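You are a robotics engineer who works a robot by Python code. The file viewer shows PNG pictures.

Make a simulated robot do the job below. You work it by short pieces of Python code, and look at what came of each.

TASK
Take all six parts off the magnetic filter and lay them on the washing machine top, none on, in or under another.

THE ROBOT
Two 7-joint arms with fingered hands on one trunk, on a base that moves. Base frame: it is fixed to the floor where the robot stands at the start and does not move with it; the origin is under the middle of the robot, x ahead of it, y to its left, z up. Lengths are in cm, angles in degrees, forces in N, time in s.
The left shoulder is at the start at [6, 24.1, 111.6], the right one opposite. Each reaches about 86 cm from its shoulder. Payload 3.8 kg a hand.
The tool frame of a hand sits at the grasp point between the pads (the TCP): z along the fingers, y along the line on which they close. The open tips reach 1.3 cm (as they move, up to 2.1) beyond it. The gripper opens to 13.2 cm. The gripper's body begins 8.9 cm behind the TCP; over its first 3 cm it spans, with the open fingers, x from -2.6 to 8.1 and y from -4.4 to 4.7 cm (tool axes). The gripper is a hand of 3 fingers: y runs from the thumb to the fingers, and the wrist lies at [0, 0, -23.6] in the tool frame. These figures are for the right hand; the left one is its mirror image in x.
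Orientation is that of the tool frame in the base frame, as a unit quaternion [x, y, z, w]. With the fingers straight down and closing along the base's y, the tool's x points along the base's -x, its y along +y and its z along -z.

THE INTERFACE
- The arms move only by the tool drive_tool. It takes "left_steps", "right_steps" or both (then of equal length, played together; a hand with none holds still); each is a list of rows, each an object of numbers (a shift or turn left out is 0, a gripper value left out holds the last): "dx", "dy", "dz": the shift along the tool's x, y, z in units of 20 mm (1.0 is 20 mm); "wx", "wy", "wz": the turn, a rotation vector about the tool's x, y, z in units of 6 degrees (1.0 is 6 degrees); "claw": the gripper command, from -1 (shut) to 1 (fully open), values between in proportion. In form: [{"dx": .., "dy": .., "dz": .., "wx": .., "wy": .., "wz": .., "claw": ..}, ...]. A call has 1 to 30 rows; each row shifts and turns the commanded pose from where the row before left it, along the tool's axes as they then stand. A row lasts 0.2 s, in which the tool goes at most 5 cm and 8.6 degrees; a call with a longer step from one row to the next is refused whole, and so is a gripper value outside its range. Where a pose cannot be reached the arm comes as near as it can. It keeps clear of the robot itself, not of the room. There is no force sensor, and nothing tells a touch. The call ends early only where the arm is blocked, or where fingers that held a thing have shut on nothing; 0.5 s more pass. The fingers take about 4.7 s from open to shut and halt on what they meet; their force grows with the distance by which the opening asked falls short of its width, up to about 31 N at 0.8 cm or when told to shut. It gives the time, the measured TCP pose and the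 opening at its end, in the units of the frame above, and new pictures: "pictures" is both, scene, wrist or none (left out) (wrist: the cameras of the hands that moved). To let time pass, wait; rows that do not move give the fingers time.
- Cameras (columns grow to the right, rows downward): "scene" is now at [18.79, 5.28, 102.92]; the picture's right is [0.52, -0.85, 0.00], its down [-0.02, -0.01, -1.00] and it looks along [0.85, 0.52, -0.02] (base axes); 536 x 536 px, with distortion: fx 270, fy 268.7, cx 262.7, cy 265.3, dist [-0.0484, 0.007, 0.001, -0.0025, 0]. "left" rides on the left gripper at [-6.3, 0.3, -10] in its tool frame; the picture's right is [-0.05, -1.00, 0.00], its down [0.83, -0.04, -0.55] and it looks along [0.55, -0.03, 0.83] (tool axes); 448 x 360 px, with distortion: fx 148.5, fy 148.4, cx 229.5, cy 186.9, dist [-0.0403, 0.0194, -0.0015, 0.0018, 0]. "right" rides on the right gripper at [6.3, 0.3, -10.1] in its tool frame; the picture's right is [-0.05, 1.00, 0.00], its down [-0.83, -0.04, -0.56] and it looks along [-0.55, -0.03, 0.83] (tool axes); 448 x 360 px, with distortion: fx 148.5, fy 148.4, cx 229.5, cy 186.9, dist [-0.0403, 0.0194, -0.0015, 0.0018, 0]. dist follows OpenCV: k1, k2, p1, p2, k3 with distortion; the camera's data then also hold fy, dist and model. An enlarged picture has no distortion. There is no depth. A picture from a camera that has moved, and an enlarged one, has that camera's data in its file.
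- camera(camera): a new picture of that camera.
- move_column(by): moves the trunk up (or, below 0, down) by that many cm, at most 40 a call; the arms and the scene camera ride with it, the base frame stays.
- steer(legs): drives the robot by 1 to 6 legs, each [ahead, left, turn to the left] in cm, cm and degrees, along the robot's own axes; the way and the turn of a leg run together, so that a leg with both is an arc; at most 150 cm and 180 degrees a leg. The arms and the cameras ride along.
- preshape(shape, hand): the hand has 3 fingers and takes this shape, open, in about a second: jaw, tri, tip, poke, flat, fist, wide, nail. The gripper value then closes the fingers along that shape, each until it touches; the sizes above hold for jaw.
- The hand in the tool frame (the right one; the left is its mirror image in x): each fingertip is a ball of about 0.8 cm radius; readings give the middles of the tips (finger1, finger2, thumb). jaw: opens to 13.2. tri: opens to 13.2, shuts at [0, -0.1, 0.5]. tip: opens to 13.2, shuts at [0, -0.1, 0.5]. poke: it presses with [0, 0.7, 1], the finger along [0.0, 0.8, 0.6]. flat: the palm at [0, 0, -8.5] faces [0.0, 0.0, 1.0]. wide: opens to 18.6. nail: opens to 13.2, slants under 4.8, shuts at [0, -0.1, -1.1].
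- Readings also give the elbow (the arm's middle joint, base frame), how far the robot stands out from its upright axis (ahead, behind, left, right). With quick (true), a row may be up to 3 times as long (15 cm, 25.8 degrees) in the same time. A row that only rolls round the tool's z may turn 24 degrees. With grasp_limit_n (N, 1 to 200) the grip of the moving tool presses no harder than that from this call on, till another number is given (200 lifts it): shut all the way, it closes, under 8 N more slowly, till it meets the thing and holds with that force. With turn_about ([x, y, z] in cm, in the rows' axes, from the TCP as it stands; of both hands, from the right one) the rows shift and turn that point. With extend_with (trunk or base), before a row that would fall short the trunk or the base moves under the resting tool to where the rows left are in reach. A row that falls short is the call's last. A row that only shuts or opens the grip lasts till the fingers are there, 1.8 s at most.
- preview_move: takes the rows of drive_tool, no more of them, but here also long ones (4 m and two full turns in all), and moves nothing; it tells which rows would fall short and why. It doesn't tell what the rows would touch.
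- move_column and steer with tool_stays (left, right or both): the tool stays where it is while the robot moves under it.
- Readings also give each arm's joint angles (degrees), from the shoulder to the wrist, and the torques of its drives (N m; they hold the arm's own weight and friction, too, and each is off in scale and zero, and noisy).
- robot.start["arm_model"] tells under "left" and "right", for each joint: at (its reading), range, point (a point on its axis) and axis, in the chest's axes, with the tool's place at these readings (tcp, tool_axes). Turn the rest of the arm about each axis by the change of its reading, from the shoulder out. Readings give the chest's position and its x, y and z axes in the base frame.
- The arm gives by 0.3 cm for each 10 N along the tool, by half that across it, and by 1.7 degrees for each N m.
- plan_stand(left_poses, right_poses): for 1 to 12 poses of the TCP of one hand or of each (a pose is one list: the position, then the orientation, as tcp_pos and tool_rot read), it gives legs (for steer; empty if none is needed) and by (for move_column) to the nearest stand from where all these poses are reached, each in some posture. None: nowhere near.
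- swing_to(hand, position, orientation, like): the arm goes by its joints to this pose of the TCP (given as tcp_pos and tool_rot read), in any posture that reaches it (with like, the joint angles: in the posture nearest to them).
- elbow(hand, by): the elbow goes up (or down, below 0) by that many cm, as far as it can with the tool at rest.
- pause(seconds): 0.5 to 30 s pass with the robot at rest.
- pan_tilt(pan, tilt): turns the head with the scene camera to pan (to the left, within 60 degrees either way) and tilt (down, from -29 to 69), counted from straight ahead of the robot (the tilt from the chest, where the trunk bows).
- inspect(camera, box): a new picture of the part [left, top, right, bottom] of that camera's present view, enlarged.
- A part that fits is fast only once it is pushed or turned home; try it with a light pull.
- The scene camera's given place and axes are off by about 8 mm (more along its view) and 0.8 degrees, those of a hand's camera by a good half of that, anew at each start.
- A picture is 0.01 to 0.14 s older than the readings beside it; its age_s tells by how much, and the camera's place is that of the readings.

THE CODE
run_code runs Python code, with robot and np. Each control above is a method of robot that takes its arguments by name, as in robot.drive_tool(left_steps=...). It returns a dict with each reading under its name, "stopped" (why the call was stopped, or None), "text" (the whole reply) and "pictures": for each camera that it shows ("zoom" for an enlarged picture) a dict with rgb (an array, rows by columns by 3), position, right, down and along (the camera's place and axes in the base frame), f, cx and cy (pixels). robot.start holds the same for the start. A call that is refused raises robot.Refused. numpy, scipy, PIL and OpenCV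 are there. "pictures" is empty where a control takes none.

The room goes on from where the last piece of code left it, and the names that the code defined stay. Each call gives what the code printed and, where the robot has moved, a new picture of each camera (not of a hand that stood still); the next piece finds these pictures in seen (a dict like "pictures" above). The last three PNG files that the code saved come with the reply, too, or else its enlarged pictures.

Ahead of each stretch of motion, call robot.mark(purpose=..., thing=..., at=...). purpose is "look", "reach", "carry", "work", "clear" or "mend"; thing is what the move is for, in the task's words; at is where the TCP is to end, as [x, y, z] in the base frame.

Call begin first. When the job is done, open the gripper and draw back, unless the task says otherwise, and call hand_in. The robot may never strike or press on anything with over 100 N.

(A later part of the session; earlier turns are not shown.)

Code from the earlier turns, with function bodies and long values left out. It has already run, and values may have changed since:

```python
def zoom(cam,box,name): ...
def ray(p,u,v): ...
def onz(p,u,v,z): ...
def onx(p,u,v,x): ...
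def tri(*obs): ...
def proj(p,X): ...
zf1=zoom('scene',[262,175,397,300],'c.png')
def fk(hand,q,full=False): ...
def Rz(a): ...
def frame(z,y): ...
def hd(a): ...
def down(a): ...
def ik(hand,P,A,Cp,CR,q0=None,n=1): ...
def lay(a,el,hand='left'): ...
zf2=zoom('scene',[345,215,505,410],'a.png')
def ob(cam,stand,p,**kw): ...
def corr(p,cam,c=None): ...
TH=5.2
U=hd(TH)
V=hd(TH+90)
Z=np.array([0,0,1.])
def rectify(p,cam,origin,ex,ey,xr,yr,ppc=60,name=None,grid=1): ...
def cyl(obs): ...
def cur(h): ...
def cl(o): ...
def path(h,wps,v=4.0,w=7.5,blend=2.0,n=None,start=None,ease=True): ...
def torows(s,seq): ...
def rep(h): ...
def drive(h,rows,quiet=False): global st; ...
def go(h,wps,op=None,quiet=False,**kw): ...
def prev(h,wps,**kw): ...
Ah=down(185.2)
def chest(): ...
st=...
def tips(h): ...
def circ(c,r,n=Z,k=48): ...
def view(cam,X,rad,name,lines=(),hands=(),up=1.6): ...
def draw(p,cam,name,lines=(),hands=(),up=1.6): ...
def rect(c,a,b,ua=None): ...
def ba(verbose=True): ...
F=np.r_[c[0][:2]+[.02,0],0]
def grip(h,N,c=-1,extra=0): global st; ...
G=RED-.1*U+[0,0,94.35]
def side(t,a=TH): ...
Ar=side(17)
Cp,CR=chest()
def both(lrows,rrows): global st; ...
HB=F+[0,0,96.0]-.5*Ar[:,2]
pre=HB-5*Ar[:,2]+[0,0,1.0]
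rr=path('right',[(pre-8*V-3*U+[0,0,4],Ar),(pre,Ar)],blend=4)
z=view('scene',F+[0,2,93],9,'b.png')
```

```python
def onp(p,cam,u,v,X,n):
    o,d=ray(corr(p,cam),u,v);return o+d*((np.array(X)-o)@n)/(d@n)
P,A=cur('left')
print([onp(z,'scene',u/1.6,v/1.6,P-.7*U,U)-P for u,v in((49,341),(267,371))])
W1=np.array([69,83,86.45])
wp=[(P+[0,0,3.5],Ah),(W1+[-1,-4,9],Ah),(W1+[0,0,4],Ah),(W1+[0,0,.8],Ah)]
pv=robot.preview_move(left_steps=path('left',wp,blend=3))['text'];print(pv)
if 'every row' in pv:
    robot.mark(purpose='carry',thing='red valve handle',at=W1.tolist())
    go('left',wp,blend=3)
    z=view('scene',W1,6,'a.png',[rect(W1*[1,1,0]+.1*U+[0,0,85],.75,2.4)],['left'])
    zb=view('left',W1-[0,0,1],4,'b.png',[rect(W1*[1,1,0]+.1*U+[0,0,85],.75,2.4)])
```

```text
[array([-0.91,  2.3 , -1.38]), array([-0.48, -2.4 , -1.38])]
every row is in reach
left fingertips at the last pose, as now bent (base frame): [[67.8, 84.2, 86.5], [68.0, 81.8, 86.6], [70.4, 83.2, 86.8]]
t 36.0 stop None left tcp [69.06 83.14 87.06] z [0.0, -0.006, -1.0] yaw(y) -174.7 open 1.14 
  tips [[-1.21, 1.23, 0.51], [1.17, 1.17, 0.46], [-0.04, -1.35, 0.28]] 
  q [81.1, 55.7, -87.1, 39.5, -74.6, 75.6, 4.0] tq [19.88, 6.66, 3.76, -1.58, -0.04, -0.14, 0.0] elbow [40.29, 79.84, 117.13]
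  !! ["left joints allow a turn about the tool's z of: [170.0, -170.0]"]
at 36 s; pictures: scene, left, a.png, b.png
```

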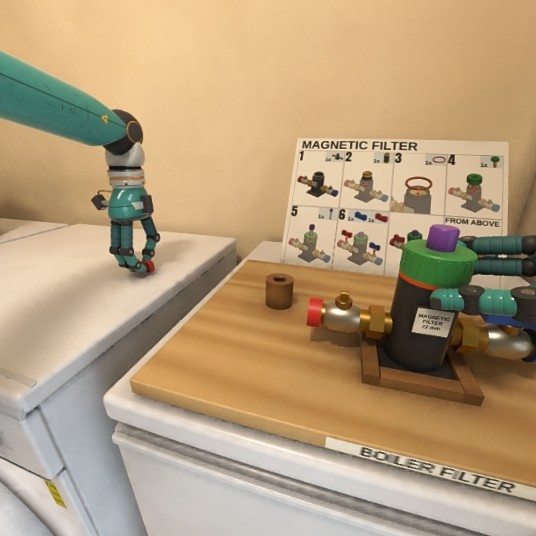

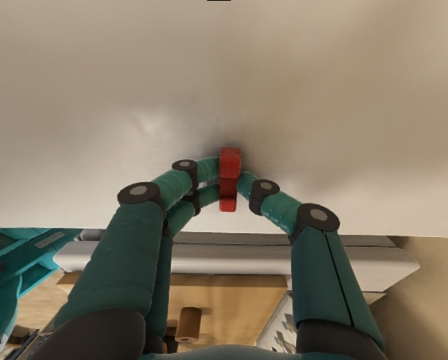

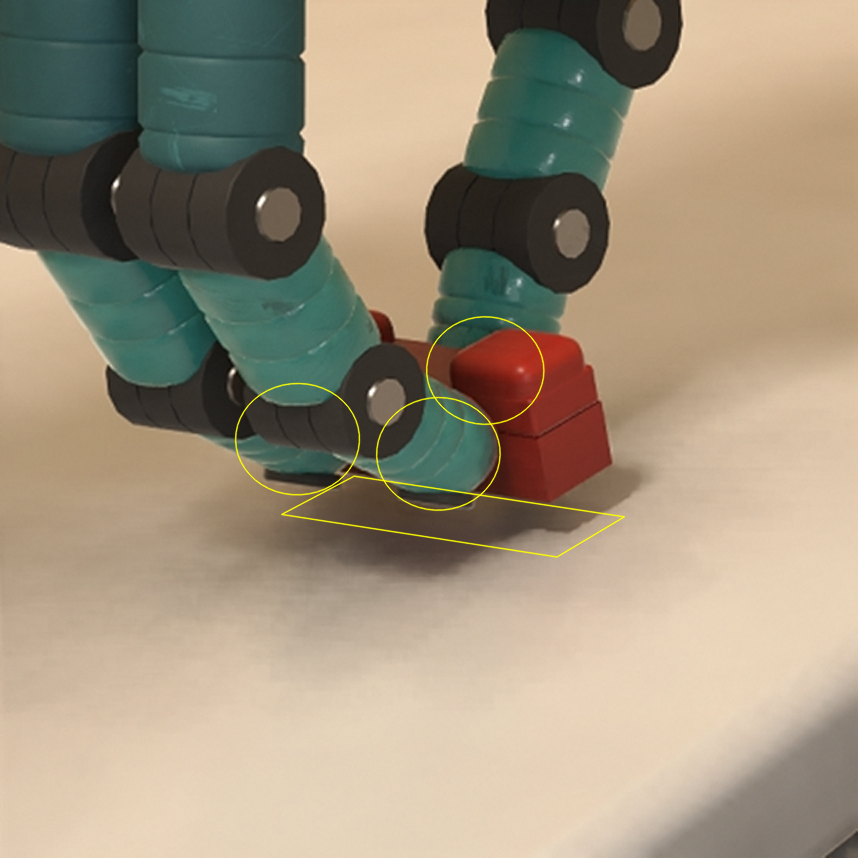

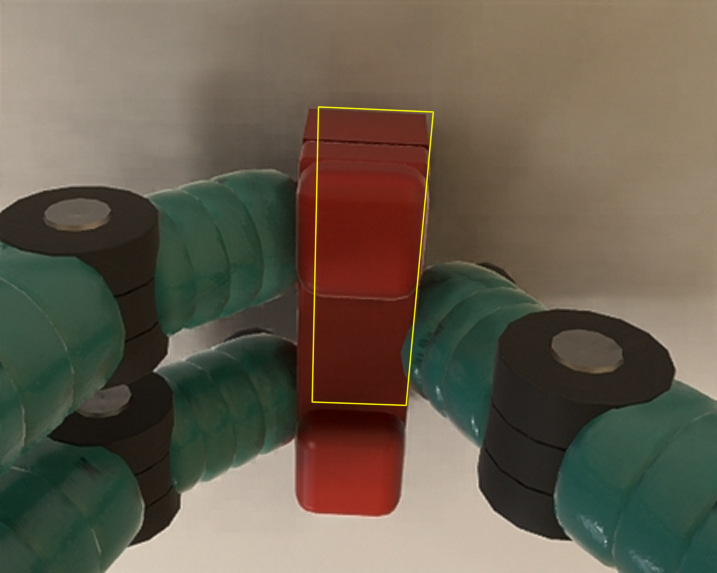

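```python
P,A=cur('left')
go('left',[(P-[0,0,.63],A)],v=.3,ease=False)
z=view('scene',W1,5,'a.png',[rect(W1*[1,1,0]+.1*U+[0,0,85],.75,2.4)],[])
robot.mark(purpose='clear',thing='red valve handle',at=(W1+[0,0,4]).tolist())
grip('left',25,cl(4.2))
z=view('scene',W1,5,'b.png',[],[])
zm=view('scene',F+[0,0,99],5,None)
print(cyl([(zf2,'scene',262,62,1),(zf2,'scene',346,70,-1),(zf1,'scene',223,112,1),(zf1,'scene',277,112,-1)]))
F1=F-.12*V
draw(zm,'scene','c.png',[circ(F1+[0,0,99.58],1.2),circ(F1+[0,0,101.45],1.2),circ(F1+[0,0,97.03],3)])
Am=frame(-Z*np.cos(np.radians(18))-V*np.sin(np.radians(18)),-U)
M=F1+[0,0,100.88]-.45*Am[:,2]
def layL(a,el): return frame(hd(a)*np.cos(np.radians(el))-Z*np.sin(np.radians(el)),hd(a+90))
print(Am,layL(55,18))
prev('left',[(M+[0,3,6],Am),(M,Am),(M+[0,0,11],Am),([60,90,98],layL(60,22)),([60,96,87.5],layL(60,22))])
```

```text
t 37.0 stop None left tcp [69.12 82.97 86.5 ] z [-0.001, -0.004, -1.0] yaw(y) -174.7 open 1.14 
  tips [[-1.21, 1.23, 0.51], [1.17, 1.17, 0.46], [-0.04, -1.35, 0.28]] 
  q [80.6, 55.2, -87.1, 39.0, -74.7, 75.1, 4.0] tq [19.92, 6.63, 3.92, -1.67, -0.01, -0.14, 0.0] elbow [40.31, 79.71, 117.03]
  !! ["left joints allow a turn about the tool's z of: [170.0, -170.0]"]
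t 38.4 stop None left tcp [69.11 83.01 86.53] z [0.002, -0.004, -1.0] yaw(y) -174.7 open 4.23 
  tips [[-1.2, 2.87, 0.5], [1.22, 2.98, 0.49], [-0.07, -3.01, 0.38]] 
  q [80.6, 55.3, -87.1, 39.1, -74.7, 75.0, 4.0] tq [20.0, 6.24, 4.01, -1.74, 0.06, -0.05, -0.02] elbow [40.18, 79.8, 117.24]
  !! ["left joints allow a turn about the tool's z of: [170.0, -170.0]"]
(array([60.25, 36.13,  1.19]), array([ 0.01, -0.01, -0.01,  0.01]))
[[ 0.09 -1.    0.03]
 [-0.95 -0.09 -0.31]
 [ 0.31 -0.   -0.95]] [[-0.18 -0.82  0.55]
 [-0.25  0.57  0.78]
 [-0.95 -0.   -0.31]]
35 rows: every row is in reach
left fingertips at the last pose, as now bent (base frame): [[58.0, 98.3, 88.3], [57.5, 97.6, 86.1], [62.8, 94.9, 87.3]]
at 38 s; pictures: scene, left, a.png, b.png, c.png
```

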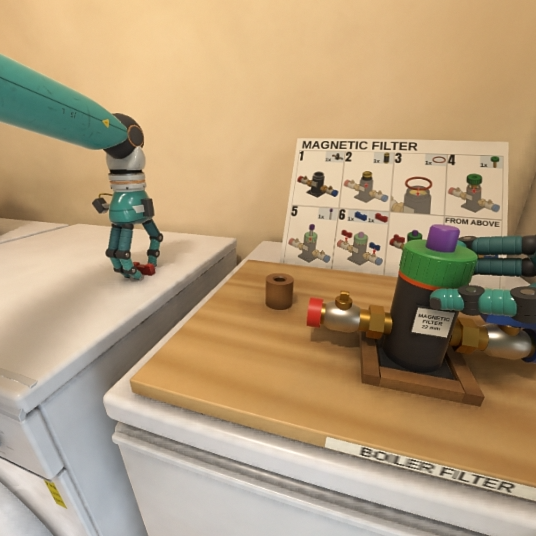

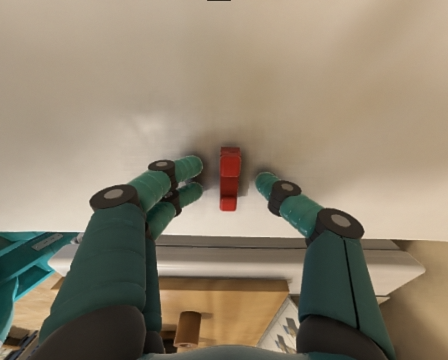

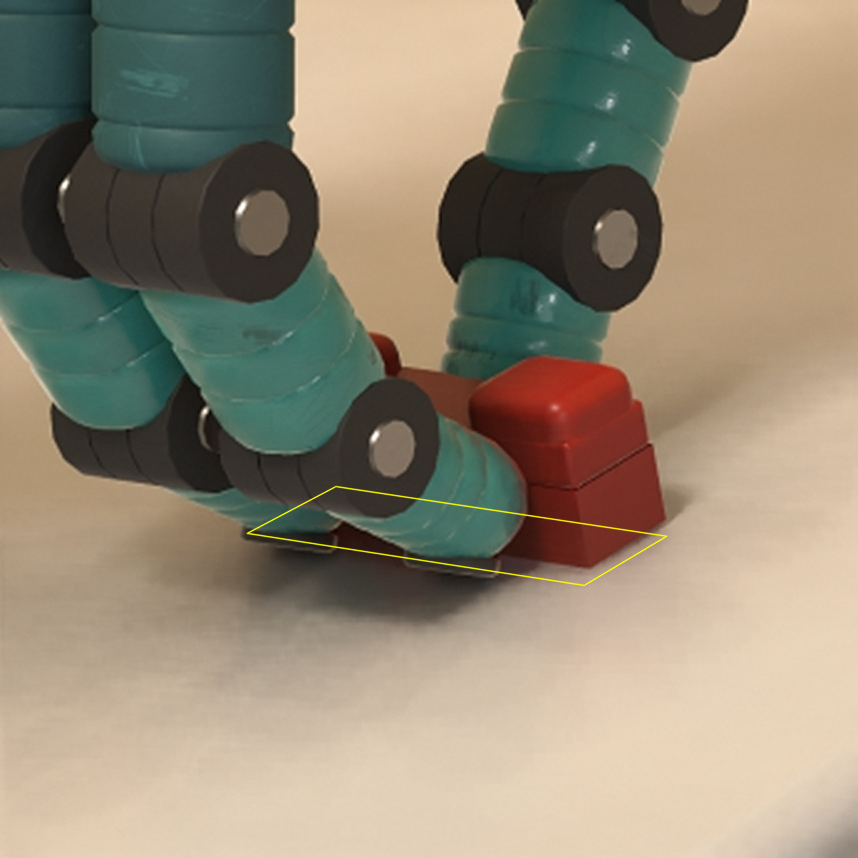

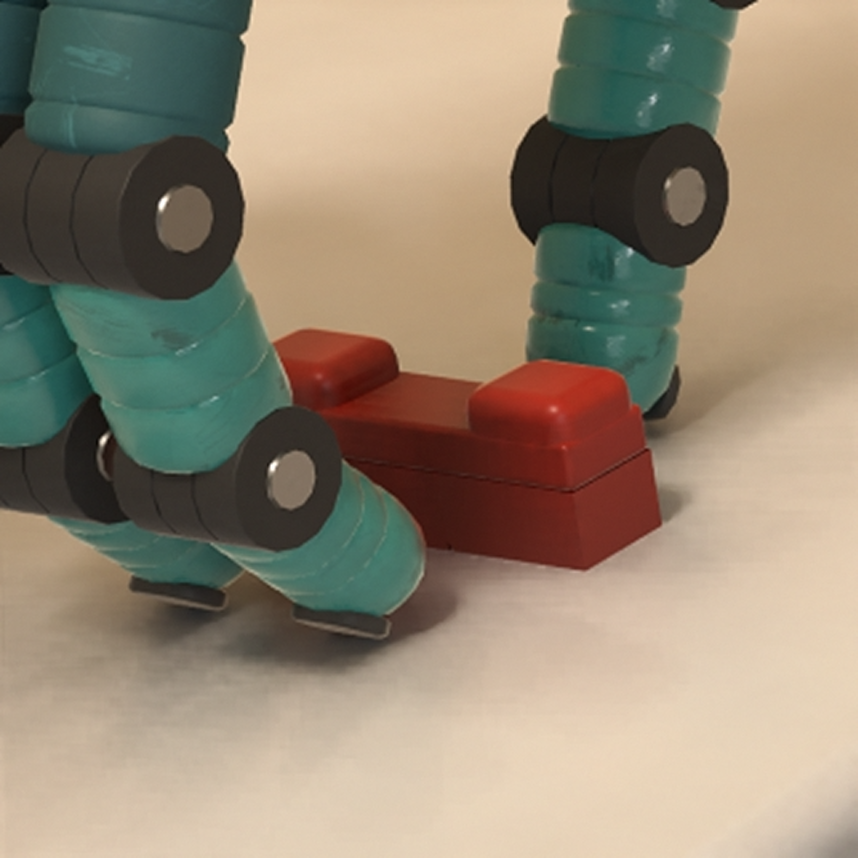

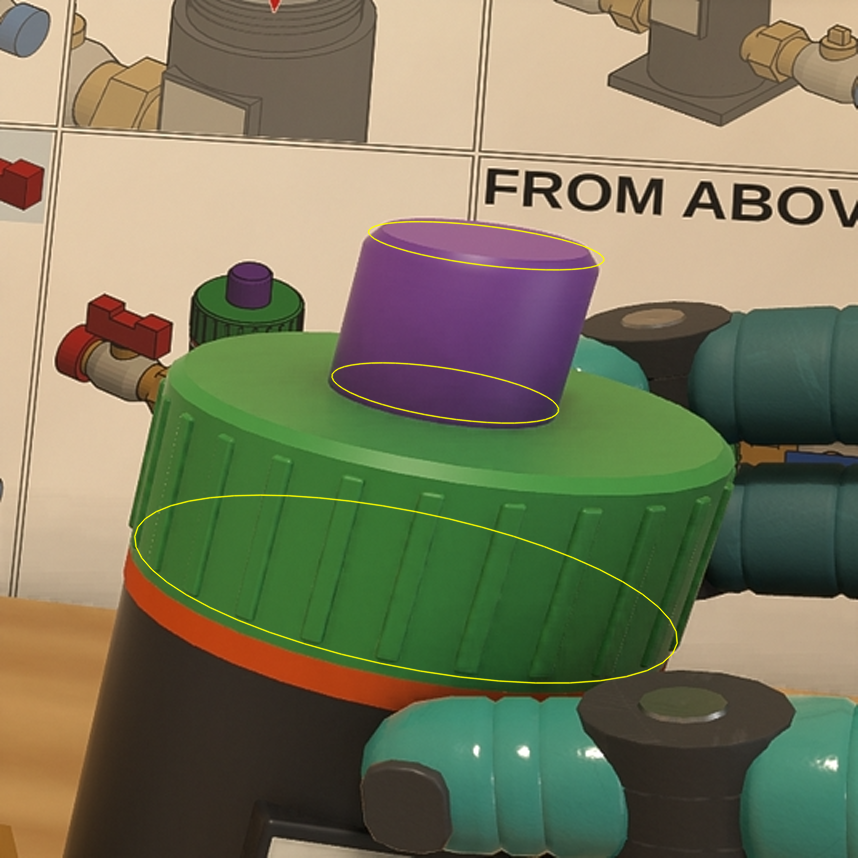

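```python
F1=F-.09*V
Am=frame(-Z*np.cos(np.radians(12))-V*np.sin(np.radians(12)),-U)
M=F1+[0,0,100.8]-.48*Am[:,2]+.13*U
robot.mark(purpose='reach',thing='magnet rod',at=M.tolist())
P,A=cur('left')
go('left',[(P+[0,0,6],A),(P+[-3,-12,16],Am),(M+[0,5,6],Am),(M+[0,.3,2.8],Am)],blend=3)
za=view('scene',F1+[0,0,101],5,'a.png',[circ(F1+[0,0,101.45],1.2)],['left'])
zb=view('left',F1+[0,0,101],4,'b.png',[circ(F1+[0,0,101.45],1.2),circ(F1+[0,0,99.4],3)],['left'])
```

```text
t 42.1 stop None left tcp [ 60.17  36.48 103.88] z [0.021, -0.207, -0.978] yaw(y) -174.7 open 4.2 
  tips [[-1.2, 2.87, 0.5], [1.22, 2.98, 0.49], [-0.07, -3.01, 0.38]] 
  q [108.6, 38.3, -84.9, 81.4, -69.0, 74.1, 68.9] tq [19.37, 4.89, 7.0, -1.61, 0.04, -0.31, -0.06] elbow [44.32, 66.76, 128.64]
  !! ["left joints allow a turn about the tool's z of: [240.0, -140.0]"]
at 42 s; pictures: scene, left, a.png, b.png
```

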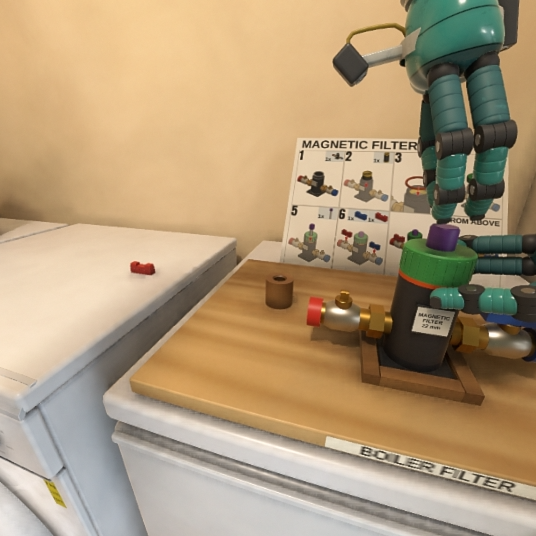

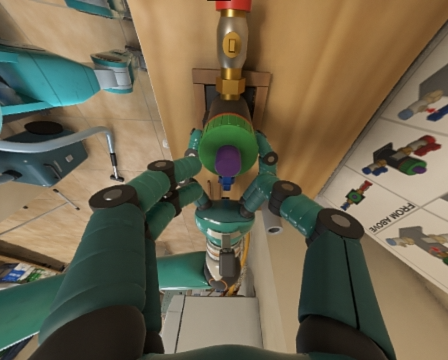

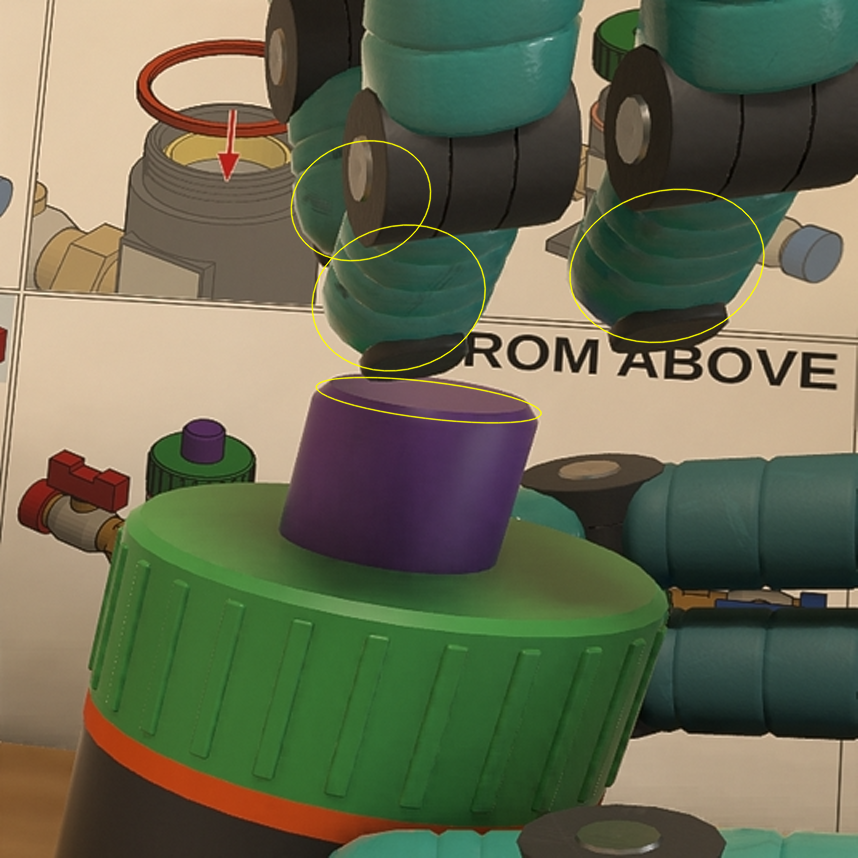

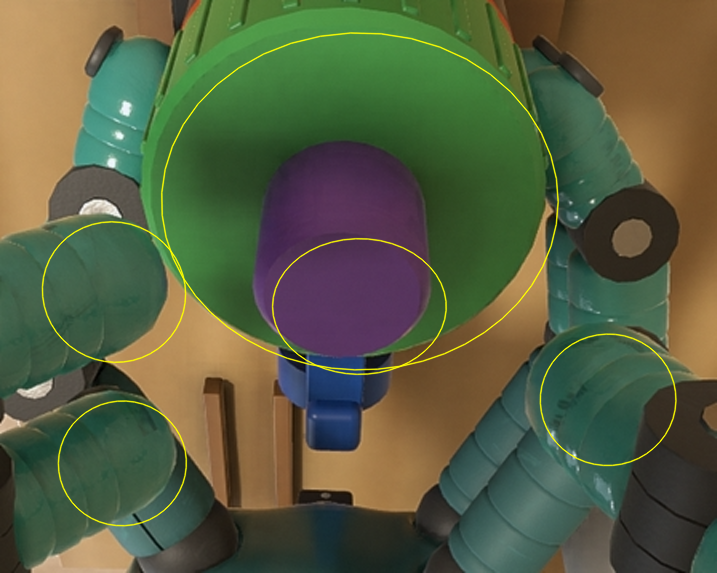

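```python
M=M-.05*U
go('left',[(M,Am)],op=3.6,v=1.2)
grip('left',24)
za=view('scene',F1+[0,0,100],5,'a.png',[],[])
robot.mark(purpose='work',thing='magnet rod',at=(M+[0,0,10.5]).tolist())
P,A=cur('left')
go('left',[(P+[0,0,1.0],A)],v=.25,ease=False)
za=view('scene',F1+[0,0,100],5,'b.png',[],[])
```

```text
t 43.3 stop None left tcp [ 60.34  36.17 101.33] z [0.021, -0.207, -0.978] yaw(y) -174.9 open 3.5 
  tips [[-1.18, 2.61, 0.58], [1.21, 2.62, 0.51], [0.03, -2.7, 0.41]] 
  q [106.6, 37.1, -85.9, 81.4, -70.8, 71.8, 69.1] tq [19.71, 4.73, 6.73, -1.55, 0.1, -0.24, -0.02] elbow [44.52, 66.44, 127.01]
  !! ["left joints allow a turn about the tool's z of: [240.0, -140.0]"]
t 44.8 stop None left tcp [ 60.34  36.2  101.28] z [0.018, -0.208, -0.978] yaw(y) -174.9 open 1.46 
  tips [[-1.2, 1.59, 0.56], [1.19, 1.51, 0.45], [-0.07, -1.54, 0.39]] 
  q [106.5, 37.1, -85.9, 81.4, -70.8, 71.8, 69.1] tq [20.87, 4.42, 7.32, -2.05, 0.14, -0.31, -0.07] elbow [44.52, 66.44, 127.01]
  !! ["left joints allow a turn about the tool's z of: [240.0, -140.0]"]
t 45.9 stop None left tcp [ 60.4   36.21 102.17] z [0.018, -0.208, -0.978] yaw(y) -174.9 open 1.46 
  tips [[-1.2, 1.59, 0.56], [1.19, 1.51, 0.45], [-0.07, -1.54, 0.39]] 
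  q [107.2, 37.4, -85.4, 81.1, -70.2, 72.7, 69.0] tq [21.03, 4.99, 7.38, -2.11, 0.12, -0.32, -0.08] elbow [44.66, 66.54, 127.96]
  !! ["left joints allow a turn about the tool's z of: [240.0, -140.0]"]
at 46 s; pictures: scene, left, a.png, b.png
```

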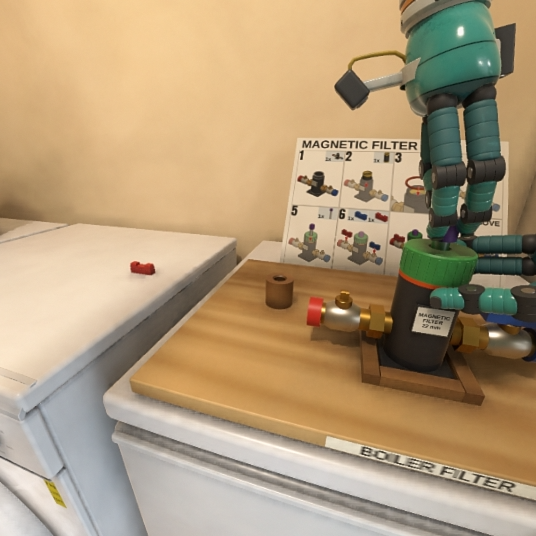

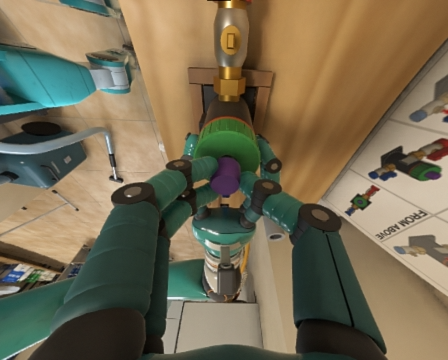

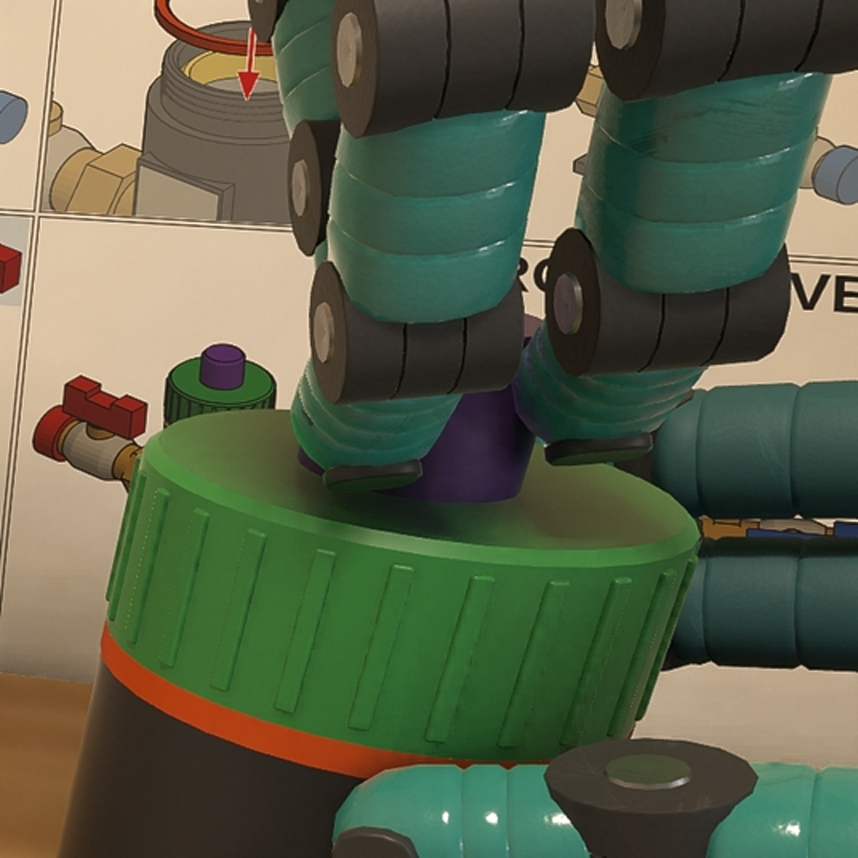

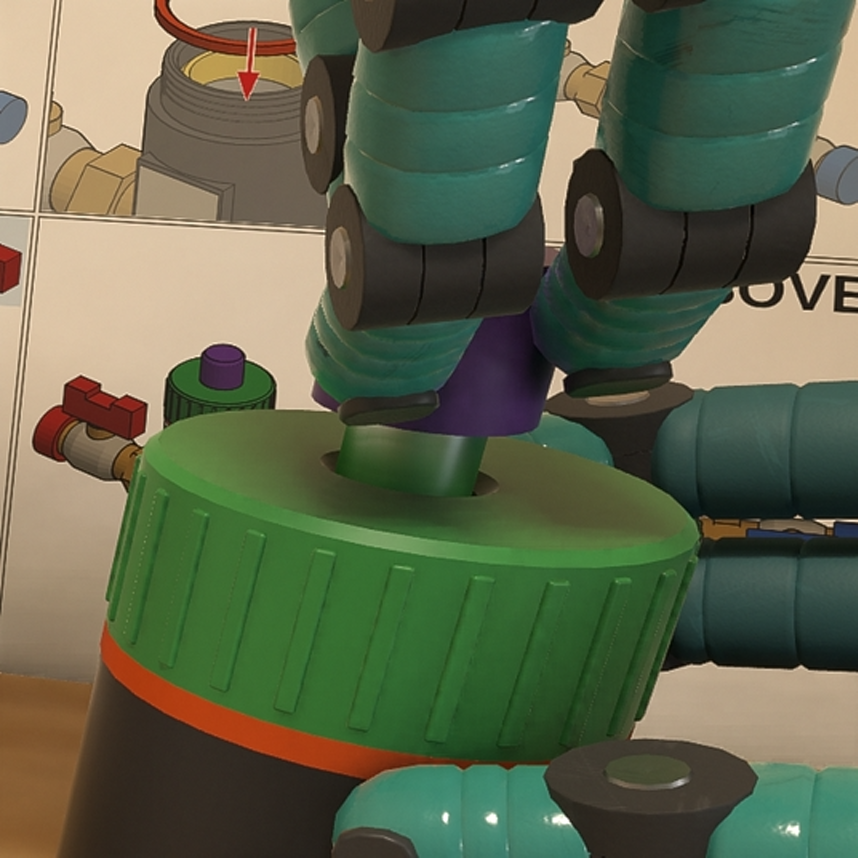

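```python
P,A=cur('left')
go('left',[(P+[0,0,9.8],A)],v=1.5)
P,A=cur('left')
za=view('scene',F1+[0,0,105],8,None)
rectify(za,'scene',F1,-V,Z,(-5,5),(98,114),50,'a.png')
```

```text
t 47.9 stop None left tcp [ 60.39  36.24 111.95] z [0.021, -0.207, -0.978] yaw(y) -174.9 open 1.46 
  tips [[-1.2, 1.59, 0.56], [1.19, 1.51, 0.45], [-0.07, -1.54, 0.39]] 
  q [114.7, 38.1, -80.9, 74.9, -64.3, 82.8, 66.5] tq [20.59, 4.42, 6.76, -2.2, 0.21, -0.22, -0.05] elbow [43.47, 65.78, 131.96]
  !! ["left joints allow a turn about the tool's z of: [240.0, -140.0]"]
at 48 s; pictures: scene, left, a.png
```

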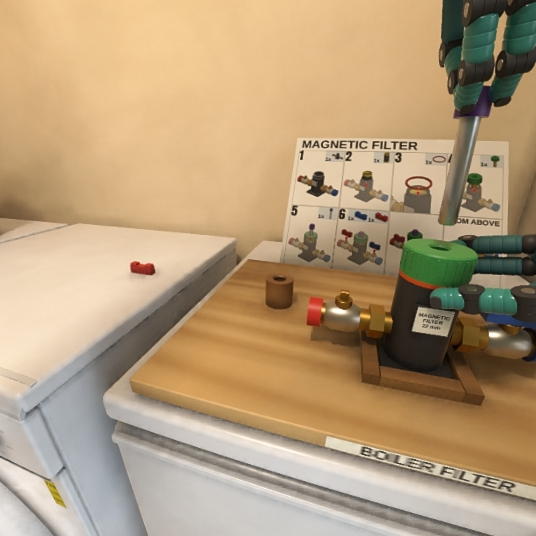

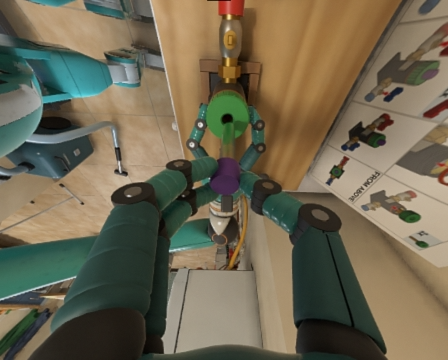

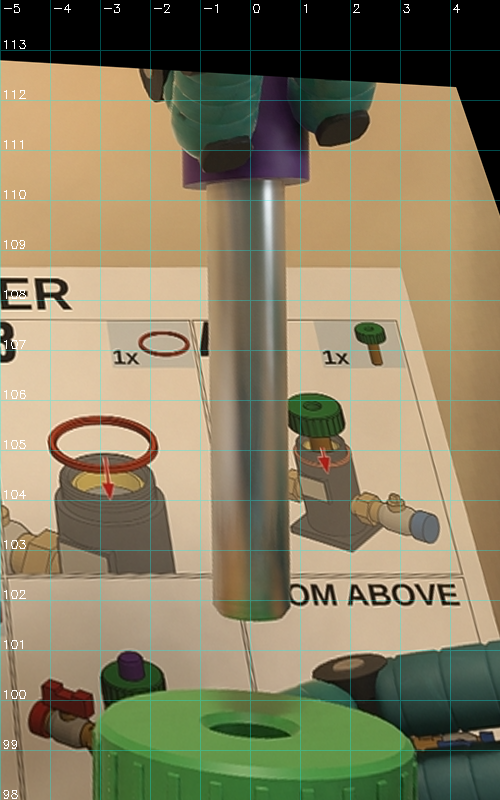

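```python
P,A=cur('left')
rod_tip=A.T@(F1+[0,0,101.75]-P);rod_head=A.T@(F1+.1*V+[0,0,111.3]-P)
WZ=85.12
Al=layL(60,19);W2=np.array([61,97,87.45])
wp=[(P+[0,6,0],A),(W2+[-1,-5,7],Al),(W2+[0,0,1.2],Al)]
pv=robot.preview_move(left_steps=path('left',wp,blend=3))['text'];print(pv,W2+Al@rod_tip,W2+Al@rod_head)
if 'every row' in pv:
    robot.mark(purpose='carry',thing='magnet rod',at=W2.tolist())
    go('left',wp,blend=3)
    P,A=cur('left');ax=A@(rod_tip-rod_head)
    z=view('scene',W2+[0,0,1],11,'a.png',[circ(P+A@rod_tip,.8,ax),circ(P+A@rod_head,1.25,ax),np.array([(P+A@rod_tip)*[1,1,0]+[0,0,WZ],(P+A@rod_head)*[1,1,0]+[0,0,WZ]])],['left'])
    zb=view('left',P+A@rod_tip/2,7,'b.png',[circ(P+A@rod_tip,.8,ax),circ(P+A@rod_head,1.25,ax)])
```

```text
every row is in reach
left fingertips at the last pose, as now bent (base frame): [[60.0, 98.5, 89.9], [59.7, 97.8, 87.6], [62.5, 96.5, 88.8]] [ 65.87 105.85  86.03] [61.15 97.64 87.29]
t 52.0 stop None left tcp [61.26 96.95 89.1 ] z [0.472, 0.816, -0.332] yaw(y) 149.9 open 1.45 
  tips [[-1.2, 1.59, 0.56], [1.19, 1.51, 0.45], [-0.07, -1.54, 0.39]] 
  q [87.7, 70.1, -128.2, 95.9, -157.3, 78.3, 55.7] tq [16.34, 5.27, 3.92, -1.74, -0.49, 0.95, -0.08] elbow [35.25, 85.92, 121.69]
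  !! ["left joints allow a turn about the tool's z of: [240.0, -120.0]"]
at 52 s; pictures: scene, left, a.png, b.png
```

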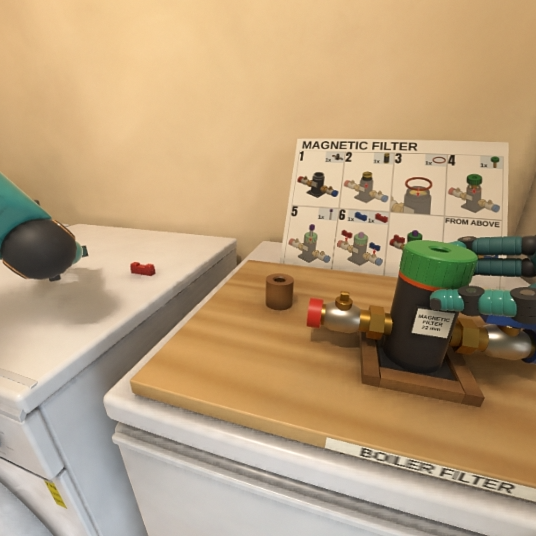

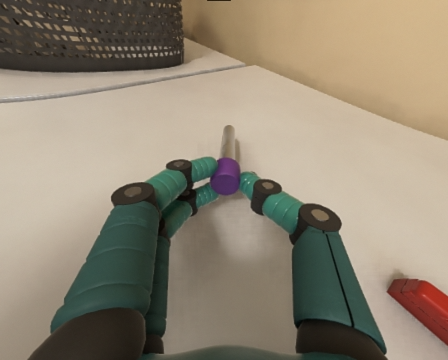

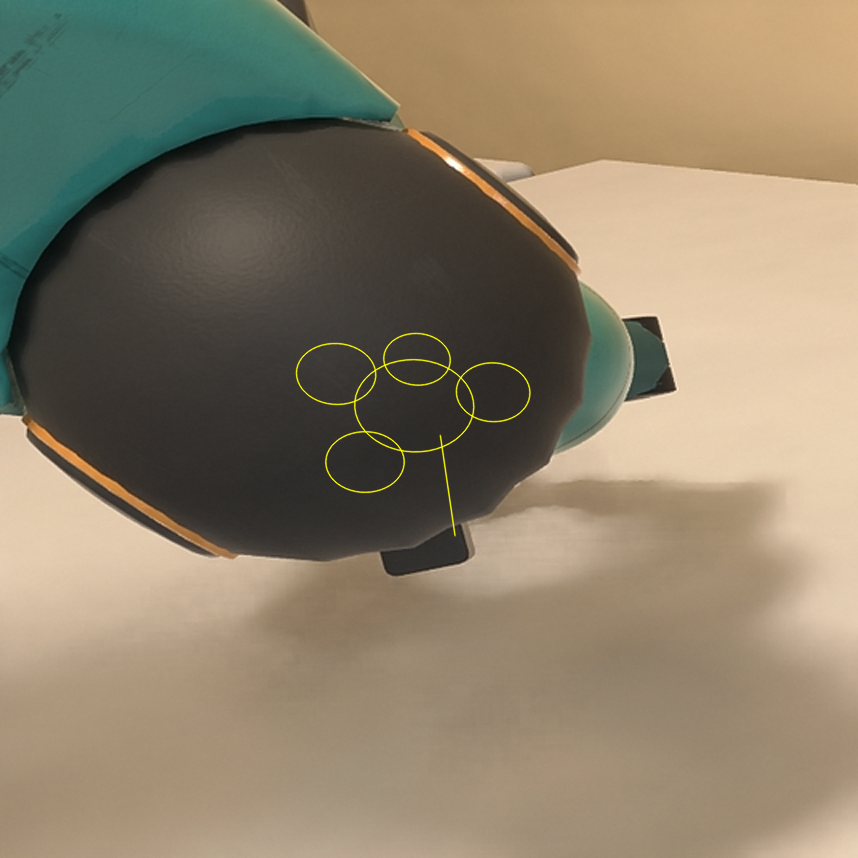

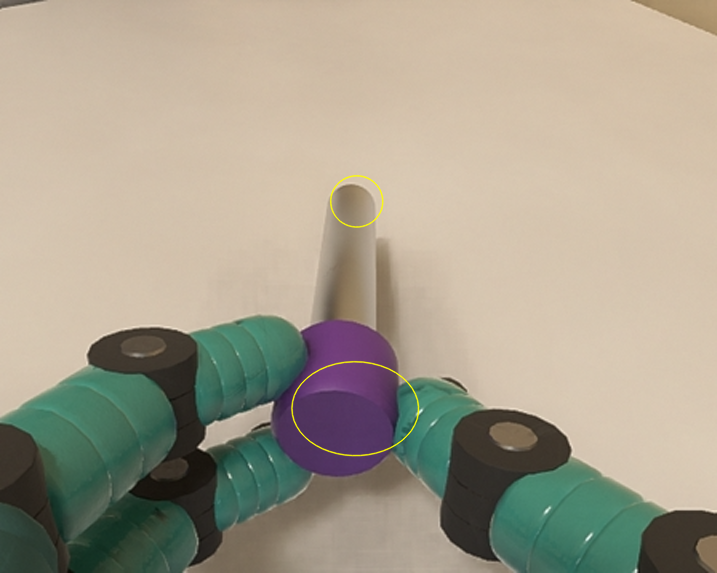

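```python
P,A=cur('left')
go('left',[([P[0],P[1],87.42],A)],v=.5)
rows=[{'claw':cl(2.0)},{'claw':cl(2.35)},{'claw':cl(2.7)},{},{}]
drive('left',rows)
P,A=cur('left')
zb=view('left',P+A@rod_tip/3,6,'b.png')
```

```text
t 53.2 stop None left tcp [61.08 97.01 87.15] z [0.474, 0.819, -0.323] yaw(y) 149.8 open 1.45 
  tips [[-1.2, 1.59, 0.56], [1.19, 1.51, 0.45], [-0.07, -1.54, 0.39]] 
  q [85.7, 67.4, -129.3, 93.4, -157.7, 78.2, 58.5] tq [15.48, 4.92, 3.65, -2.0, -0.49, 0.94, -0.01] elbow [36.1, 84.96, 120.31]
  !! ["left joints allow a turn about the tool's z of: [240.0, -120.0]"]
t 55.0 stop None left tcp [61.08 97.01 87.17] z [0.474, 0.819, -0.323] yaw(y) 149.8 open 2.66 
  tips [[-1.24, 2.2, 0.57], [1.19, 2.04, 0.53], [0.01, -2.22, 0.53]] 
  q [85.7, 67.4, -129.3, 93.5, -157.7, 78.2, 58.5] tq [15.44, 4.98, 3.34, -1.71, -0.36, 0.79, -0.04] elbow [36.1, 84.96, 120.31]
  !! ["left joints allow a turn about the tool's z of: [240.0, -120.0]"]
at 55 s; pictures: scene, left, b.png
```

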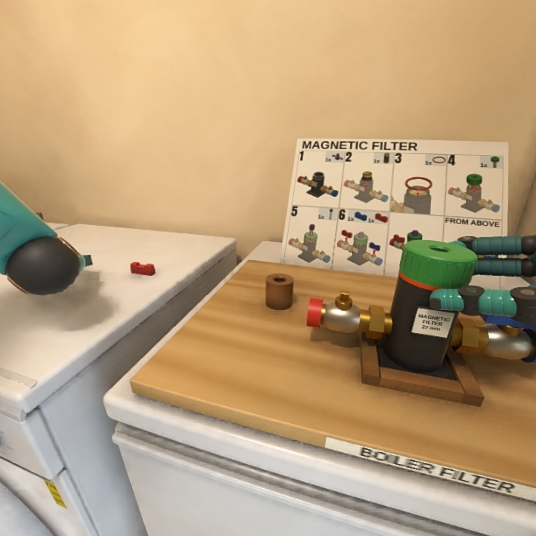

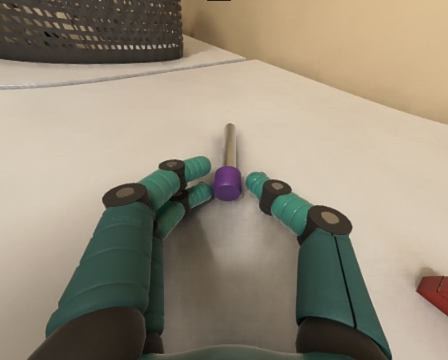

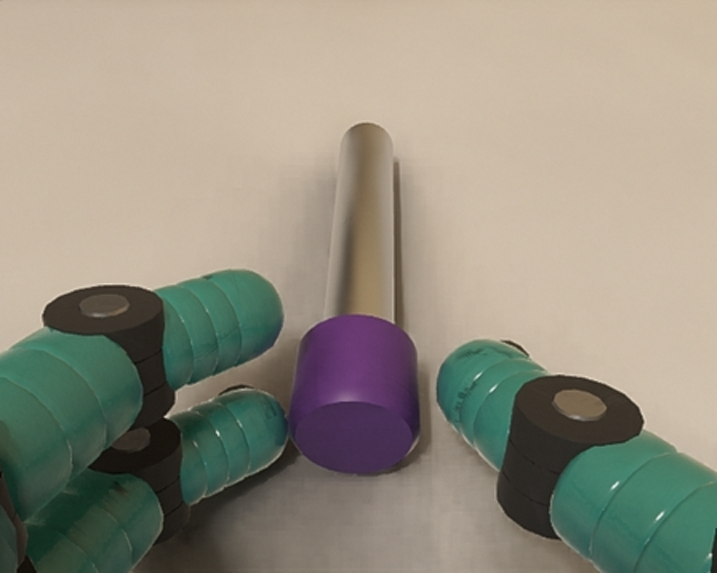

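```python
P,A=cur('left')
robot.mark(purpose='clear',thing='magnet rod',at=(P-3*A[:,2]+[0,0,3]).tolist())
drive('left',[{'claw':cl(3.6)}]+path('left',[(P-3*A[:,2]+[0,0,3],A)],v=2),quiet=True)
view('left',P+A@rod_tip/3,8,'c.png')
BLUE=F1-7.83*V
GB=BLUE-.08*U+[0,0,94.35]
EC=F1-10.85*V+[0,0,90.7]-.48*Ar[:,2]
robot.mark(purpose='reach',thing='blue valve handle',at=GB.tolist())
P,A=cur('left')
lr=path('left',[(P+[0,-6,8],A),(GB+[0,10,16],Ah),(GB+[0,1,12],Ah)],blend=4)
PR,AR=cur('right')
rr=[{'claw':cl(7.6)},{},{},{}]+path('right',[(PR-9*V+[0,0,1],Ar),(EC+[0,0,3],Ar),(EC,Ar)],v=2.2,blend=2)
rr[9]['claw']=cl(5.2)
print(len(lr),len(rr))
pv=robot.preview_move(right_steps=rr)['text'];print(pv)
n=max(len(lr),len(rr))
pv=robot.preview_move(left_steps=lr+[{}]*(n-len(lr)),right_steps=rr+[{}]*(n-len(rr)))['text'];print(pv)
if 'every row' in pv: both(lr,rr)
```

```text
19 13
every row is in reach
right fingertips at the last pose, as now bent (base frame): [[64.4, 25.8, 91.8], [64.5, 25.1, 89.5], [57.6, 24.7, 90.7]]
every row is in reach
left fingertips at the last pose, as now bent (base frame): [[58.5, 30.2, 106.0], [58.7, 27.8, 106.1], [63.9, 29.5, 106.2]]
right fingertips at the last pose, as now bent (base frame): [[64.4, 25.8, 91.8], [64.5, 25.1, 89.5], [57.6, 24.7, 90.7]]
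t 60.9 stop None left tcp [ 61.08  29.23 106.63] z [0.001, -0.001, -1.0] yaw(y) -174.7 open 3.6 
  tips [[-1.15, 2.62, 0.56], [1.2, 2.56, 0.49], [0.01, -2.65, 0.4]] 
  q [113.5, 15.0, -80.4, 51.1, -73.3, 92.5, 64.9] tq [19.84, 5.83, 5.0, -1.67, -0.03, -0.12, -0.02] elbow [43.61, 53.38, 128.05]
  !! ["left joints allow a turn about the tool's z of: [230.0, -110.0]", "right joints allow a turn about the tool's z of: [190.0, -170.0]"]
t 60.9 stop None right tcp [61.05 24.62 90.86] z [-0.087, 0.954, -0.286] yaw(y) 5.1 open 5.17 
  tips [[1.18, 3.32, 0.48], [-1.14, 3.37, 0.42], [0.0, -3.47, 0.37]] 
  q [47.9, 43.8, -35.9, 63.2, 131.6, -77.6, -1.9] tq [13.18, 8.66, 5.17, 2.91, 0.43, -0.15, -0.04] elbow [34.2, -3.72, 102.17]
  !! ["left joints allow a turn about the tool's z of: [230.0, -110.0]", "right joints allow a turn about the tool's z of: [190.0, -170.0]"]
at 61 s; pictures: scene, right, left, c.png
```

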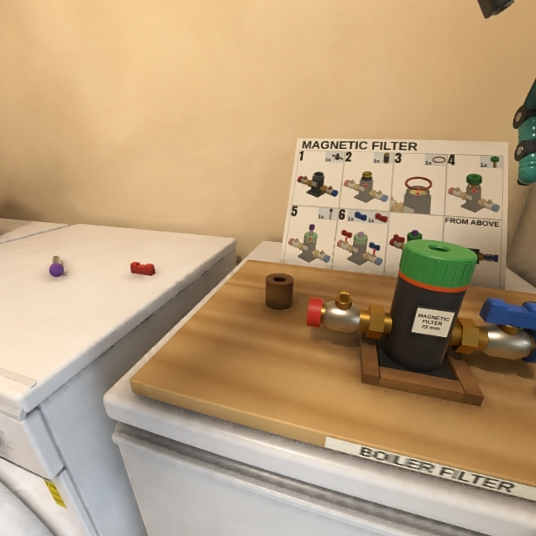

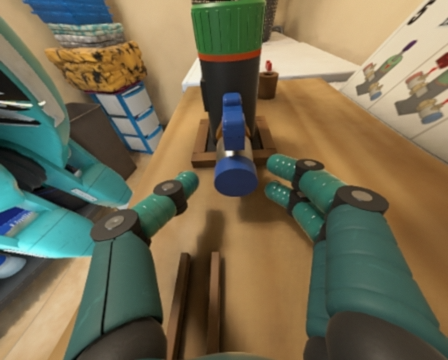

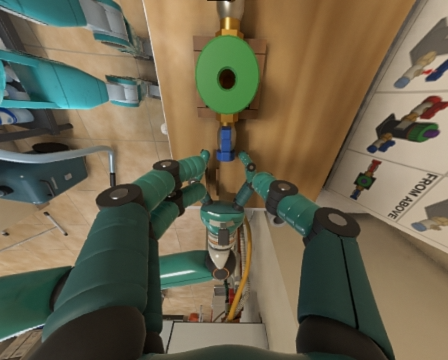

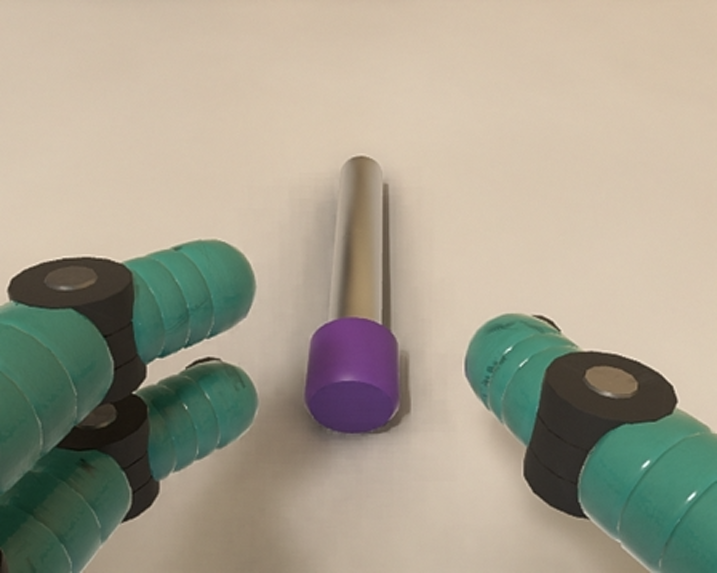

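```python
robot.mark(purpose='look',thing='blue valve handle',at=cur('left')[0].tolist())
st=robot.pan_tilt(pan=12,tilt=22)
E0=F1+[0,0,90.7]
mod=[circ(E0-10.15*V,1.72,V),circ(E0-11.5*V,1.72,V),rect(BLUE+[0,0,92.93],.72,2.4),rect(BLUE+[0,0,94.53],.72,2.4)]
za=view('scene',E0-9*V+[0,0,1],6,'a.png',mod,['right'])
zb=view('left',E0-9*V+[0,0,1],5,'b.png',mod,['right'])
zc=view('right',E0-10*V+[0,0,1],4,'c.png',mod,['right'])
```

```text
at 62 s; pictures: scene, a.png, b.png, c.png
```

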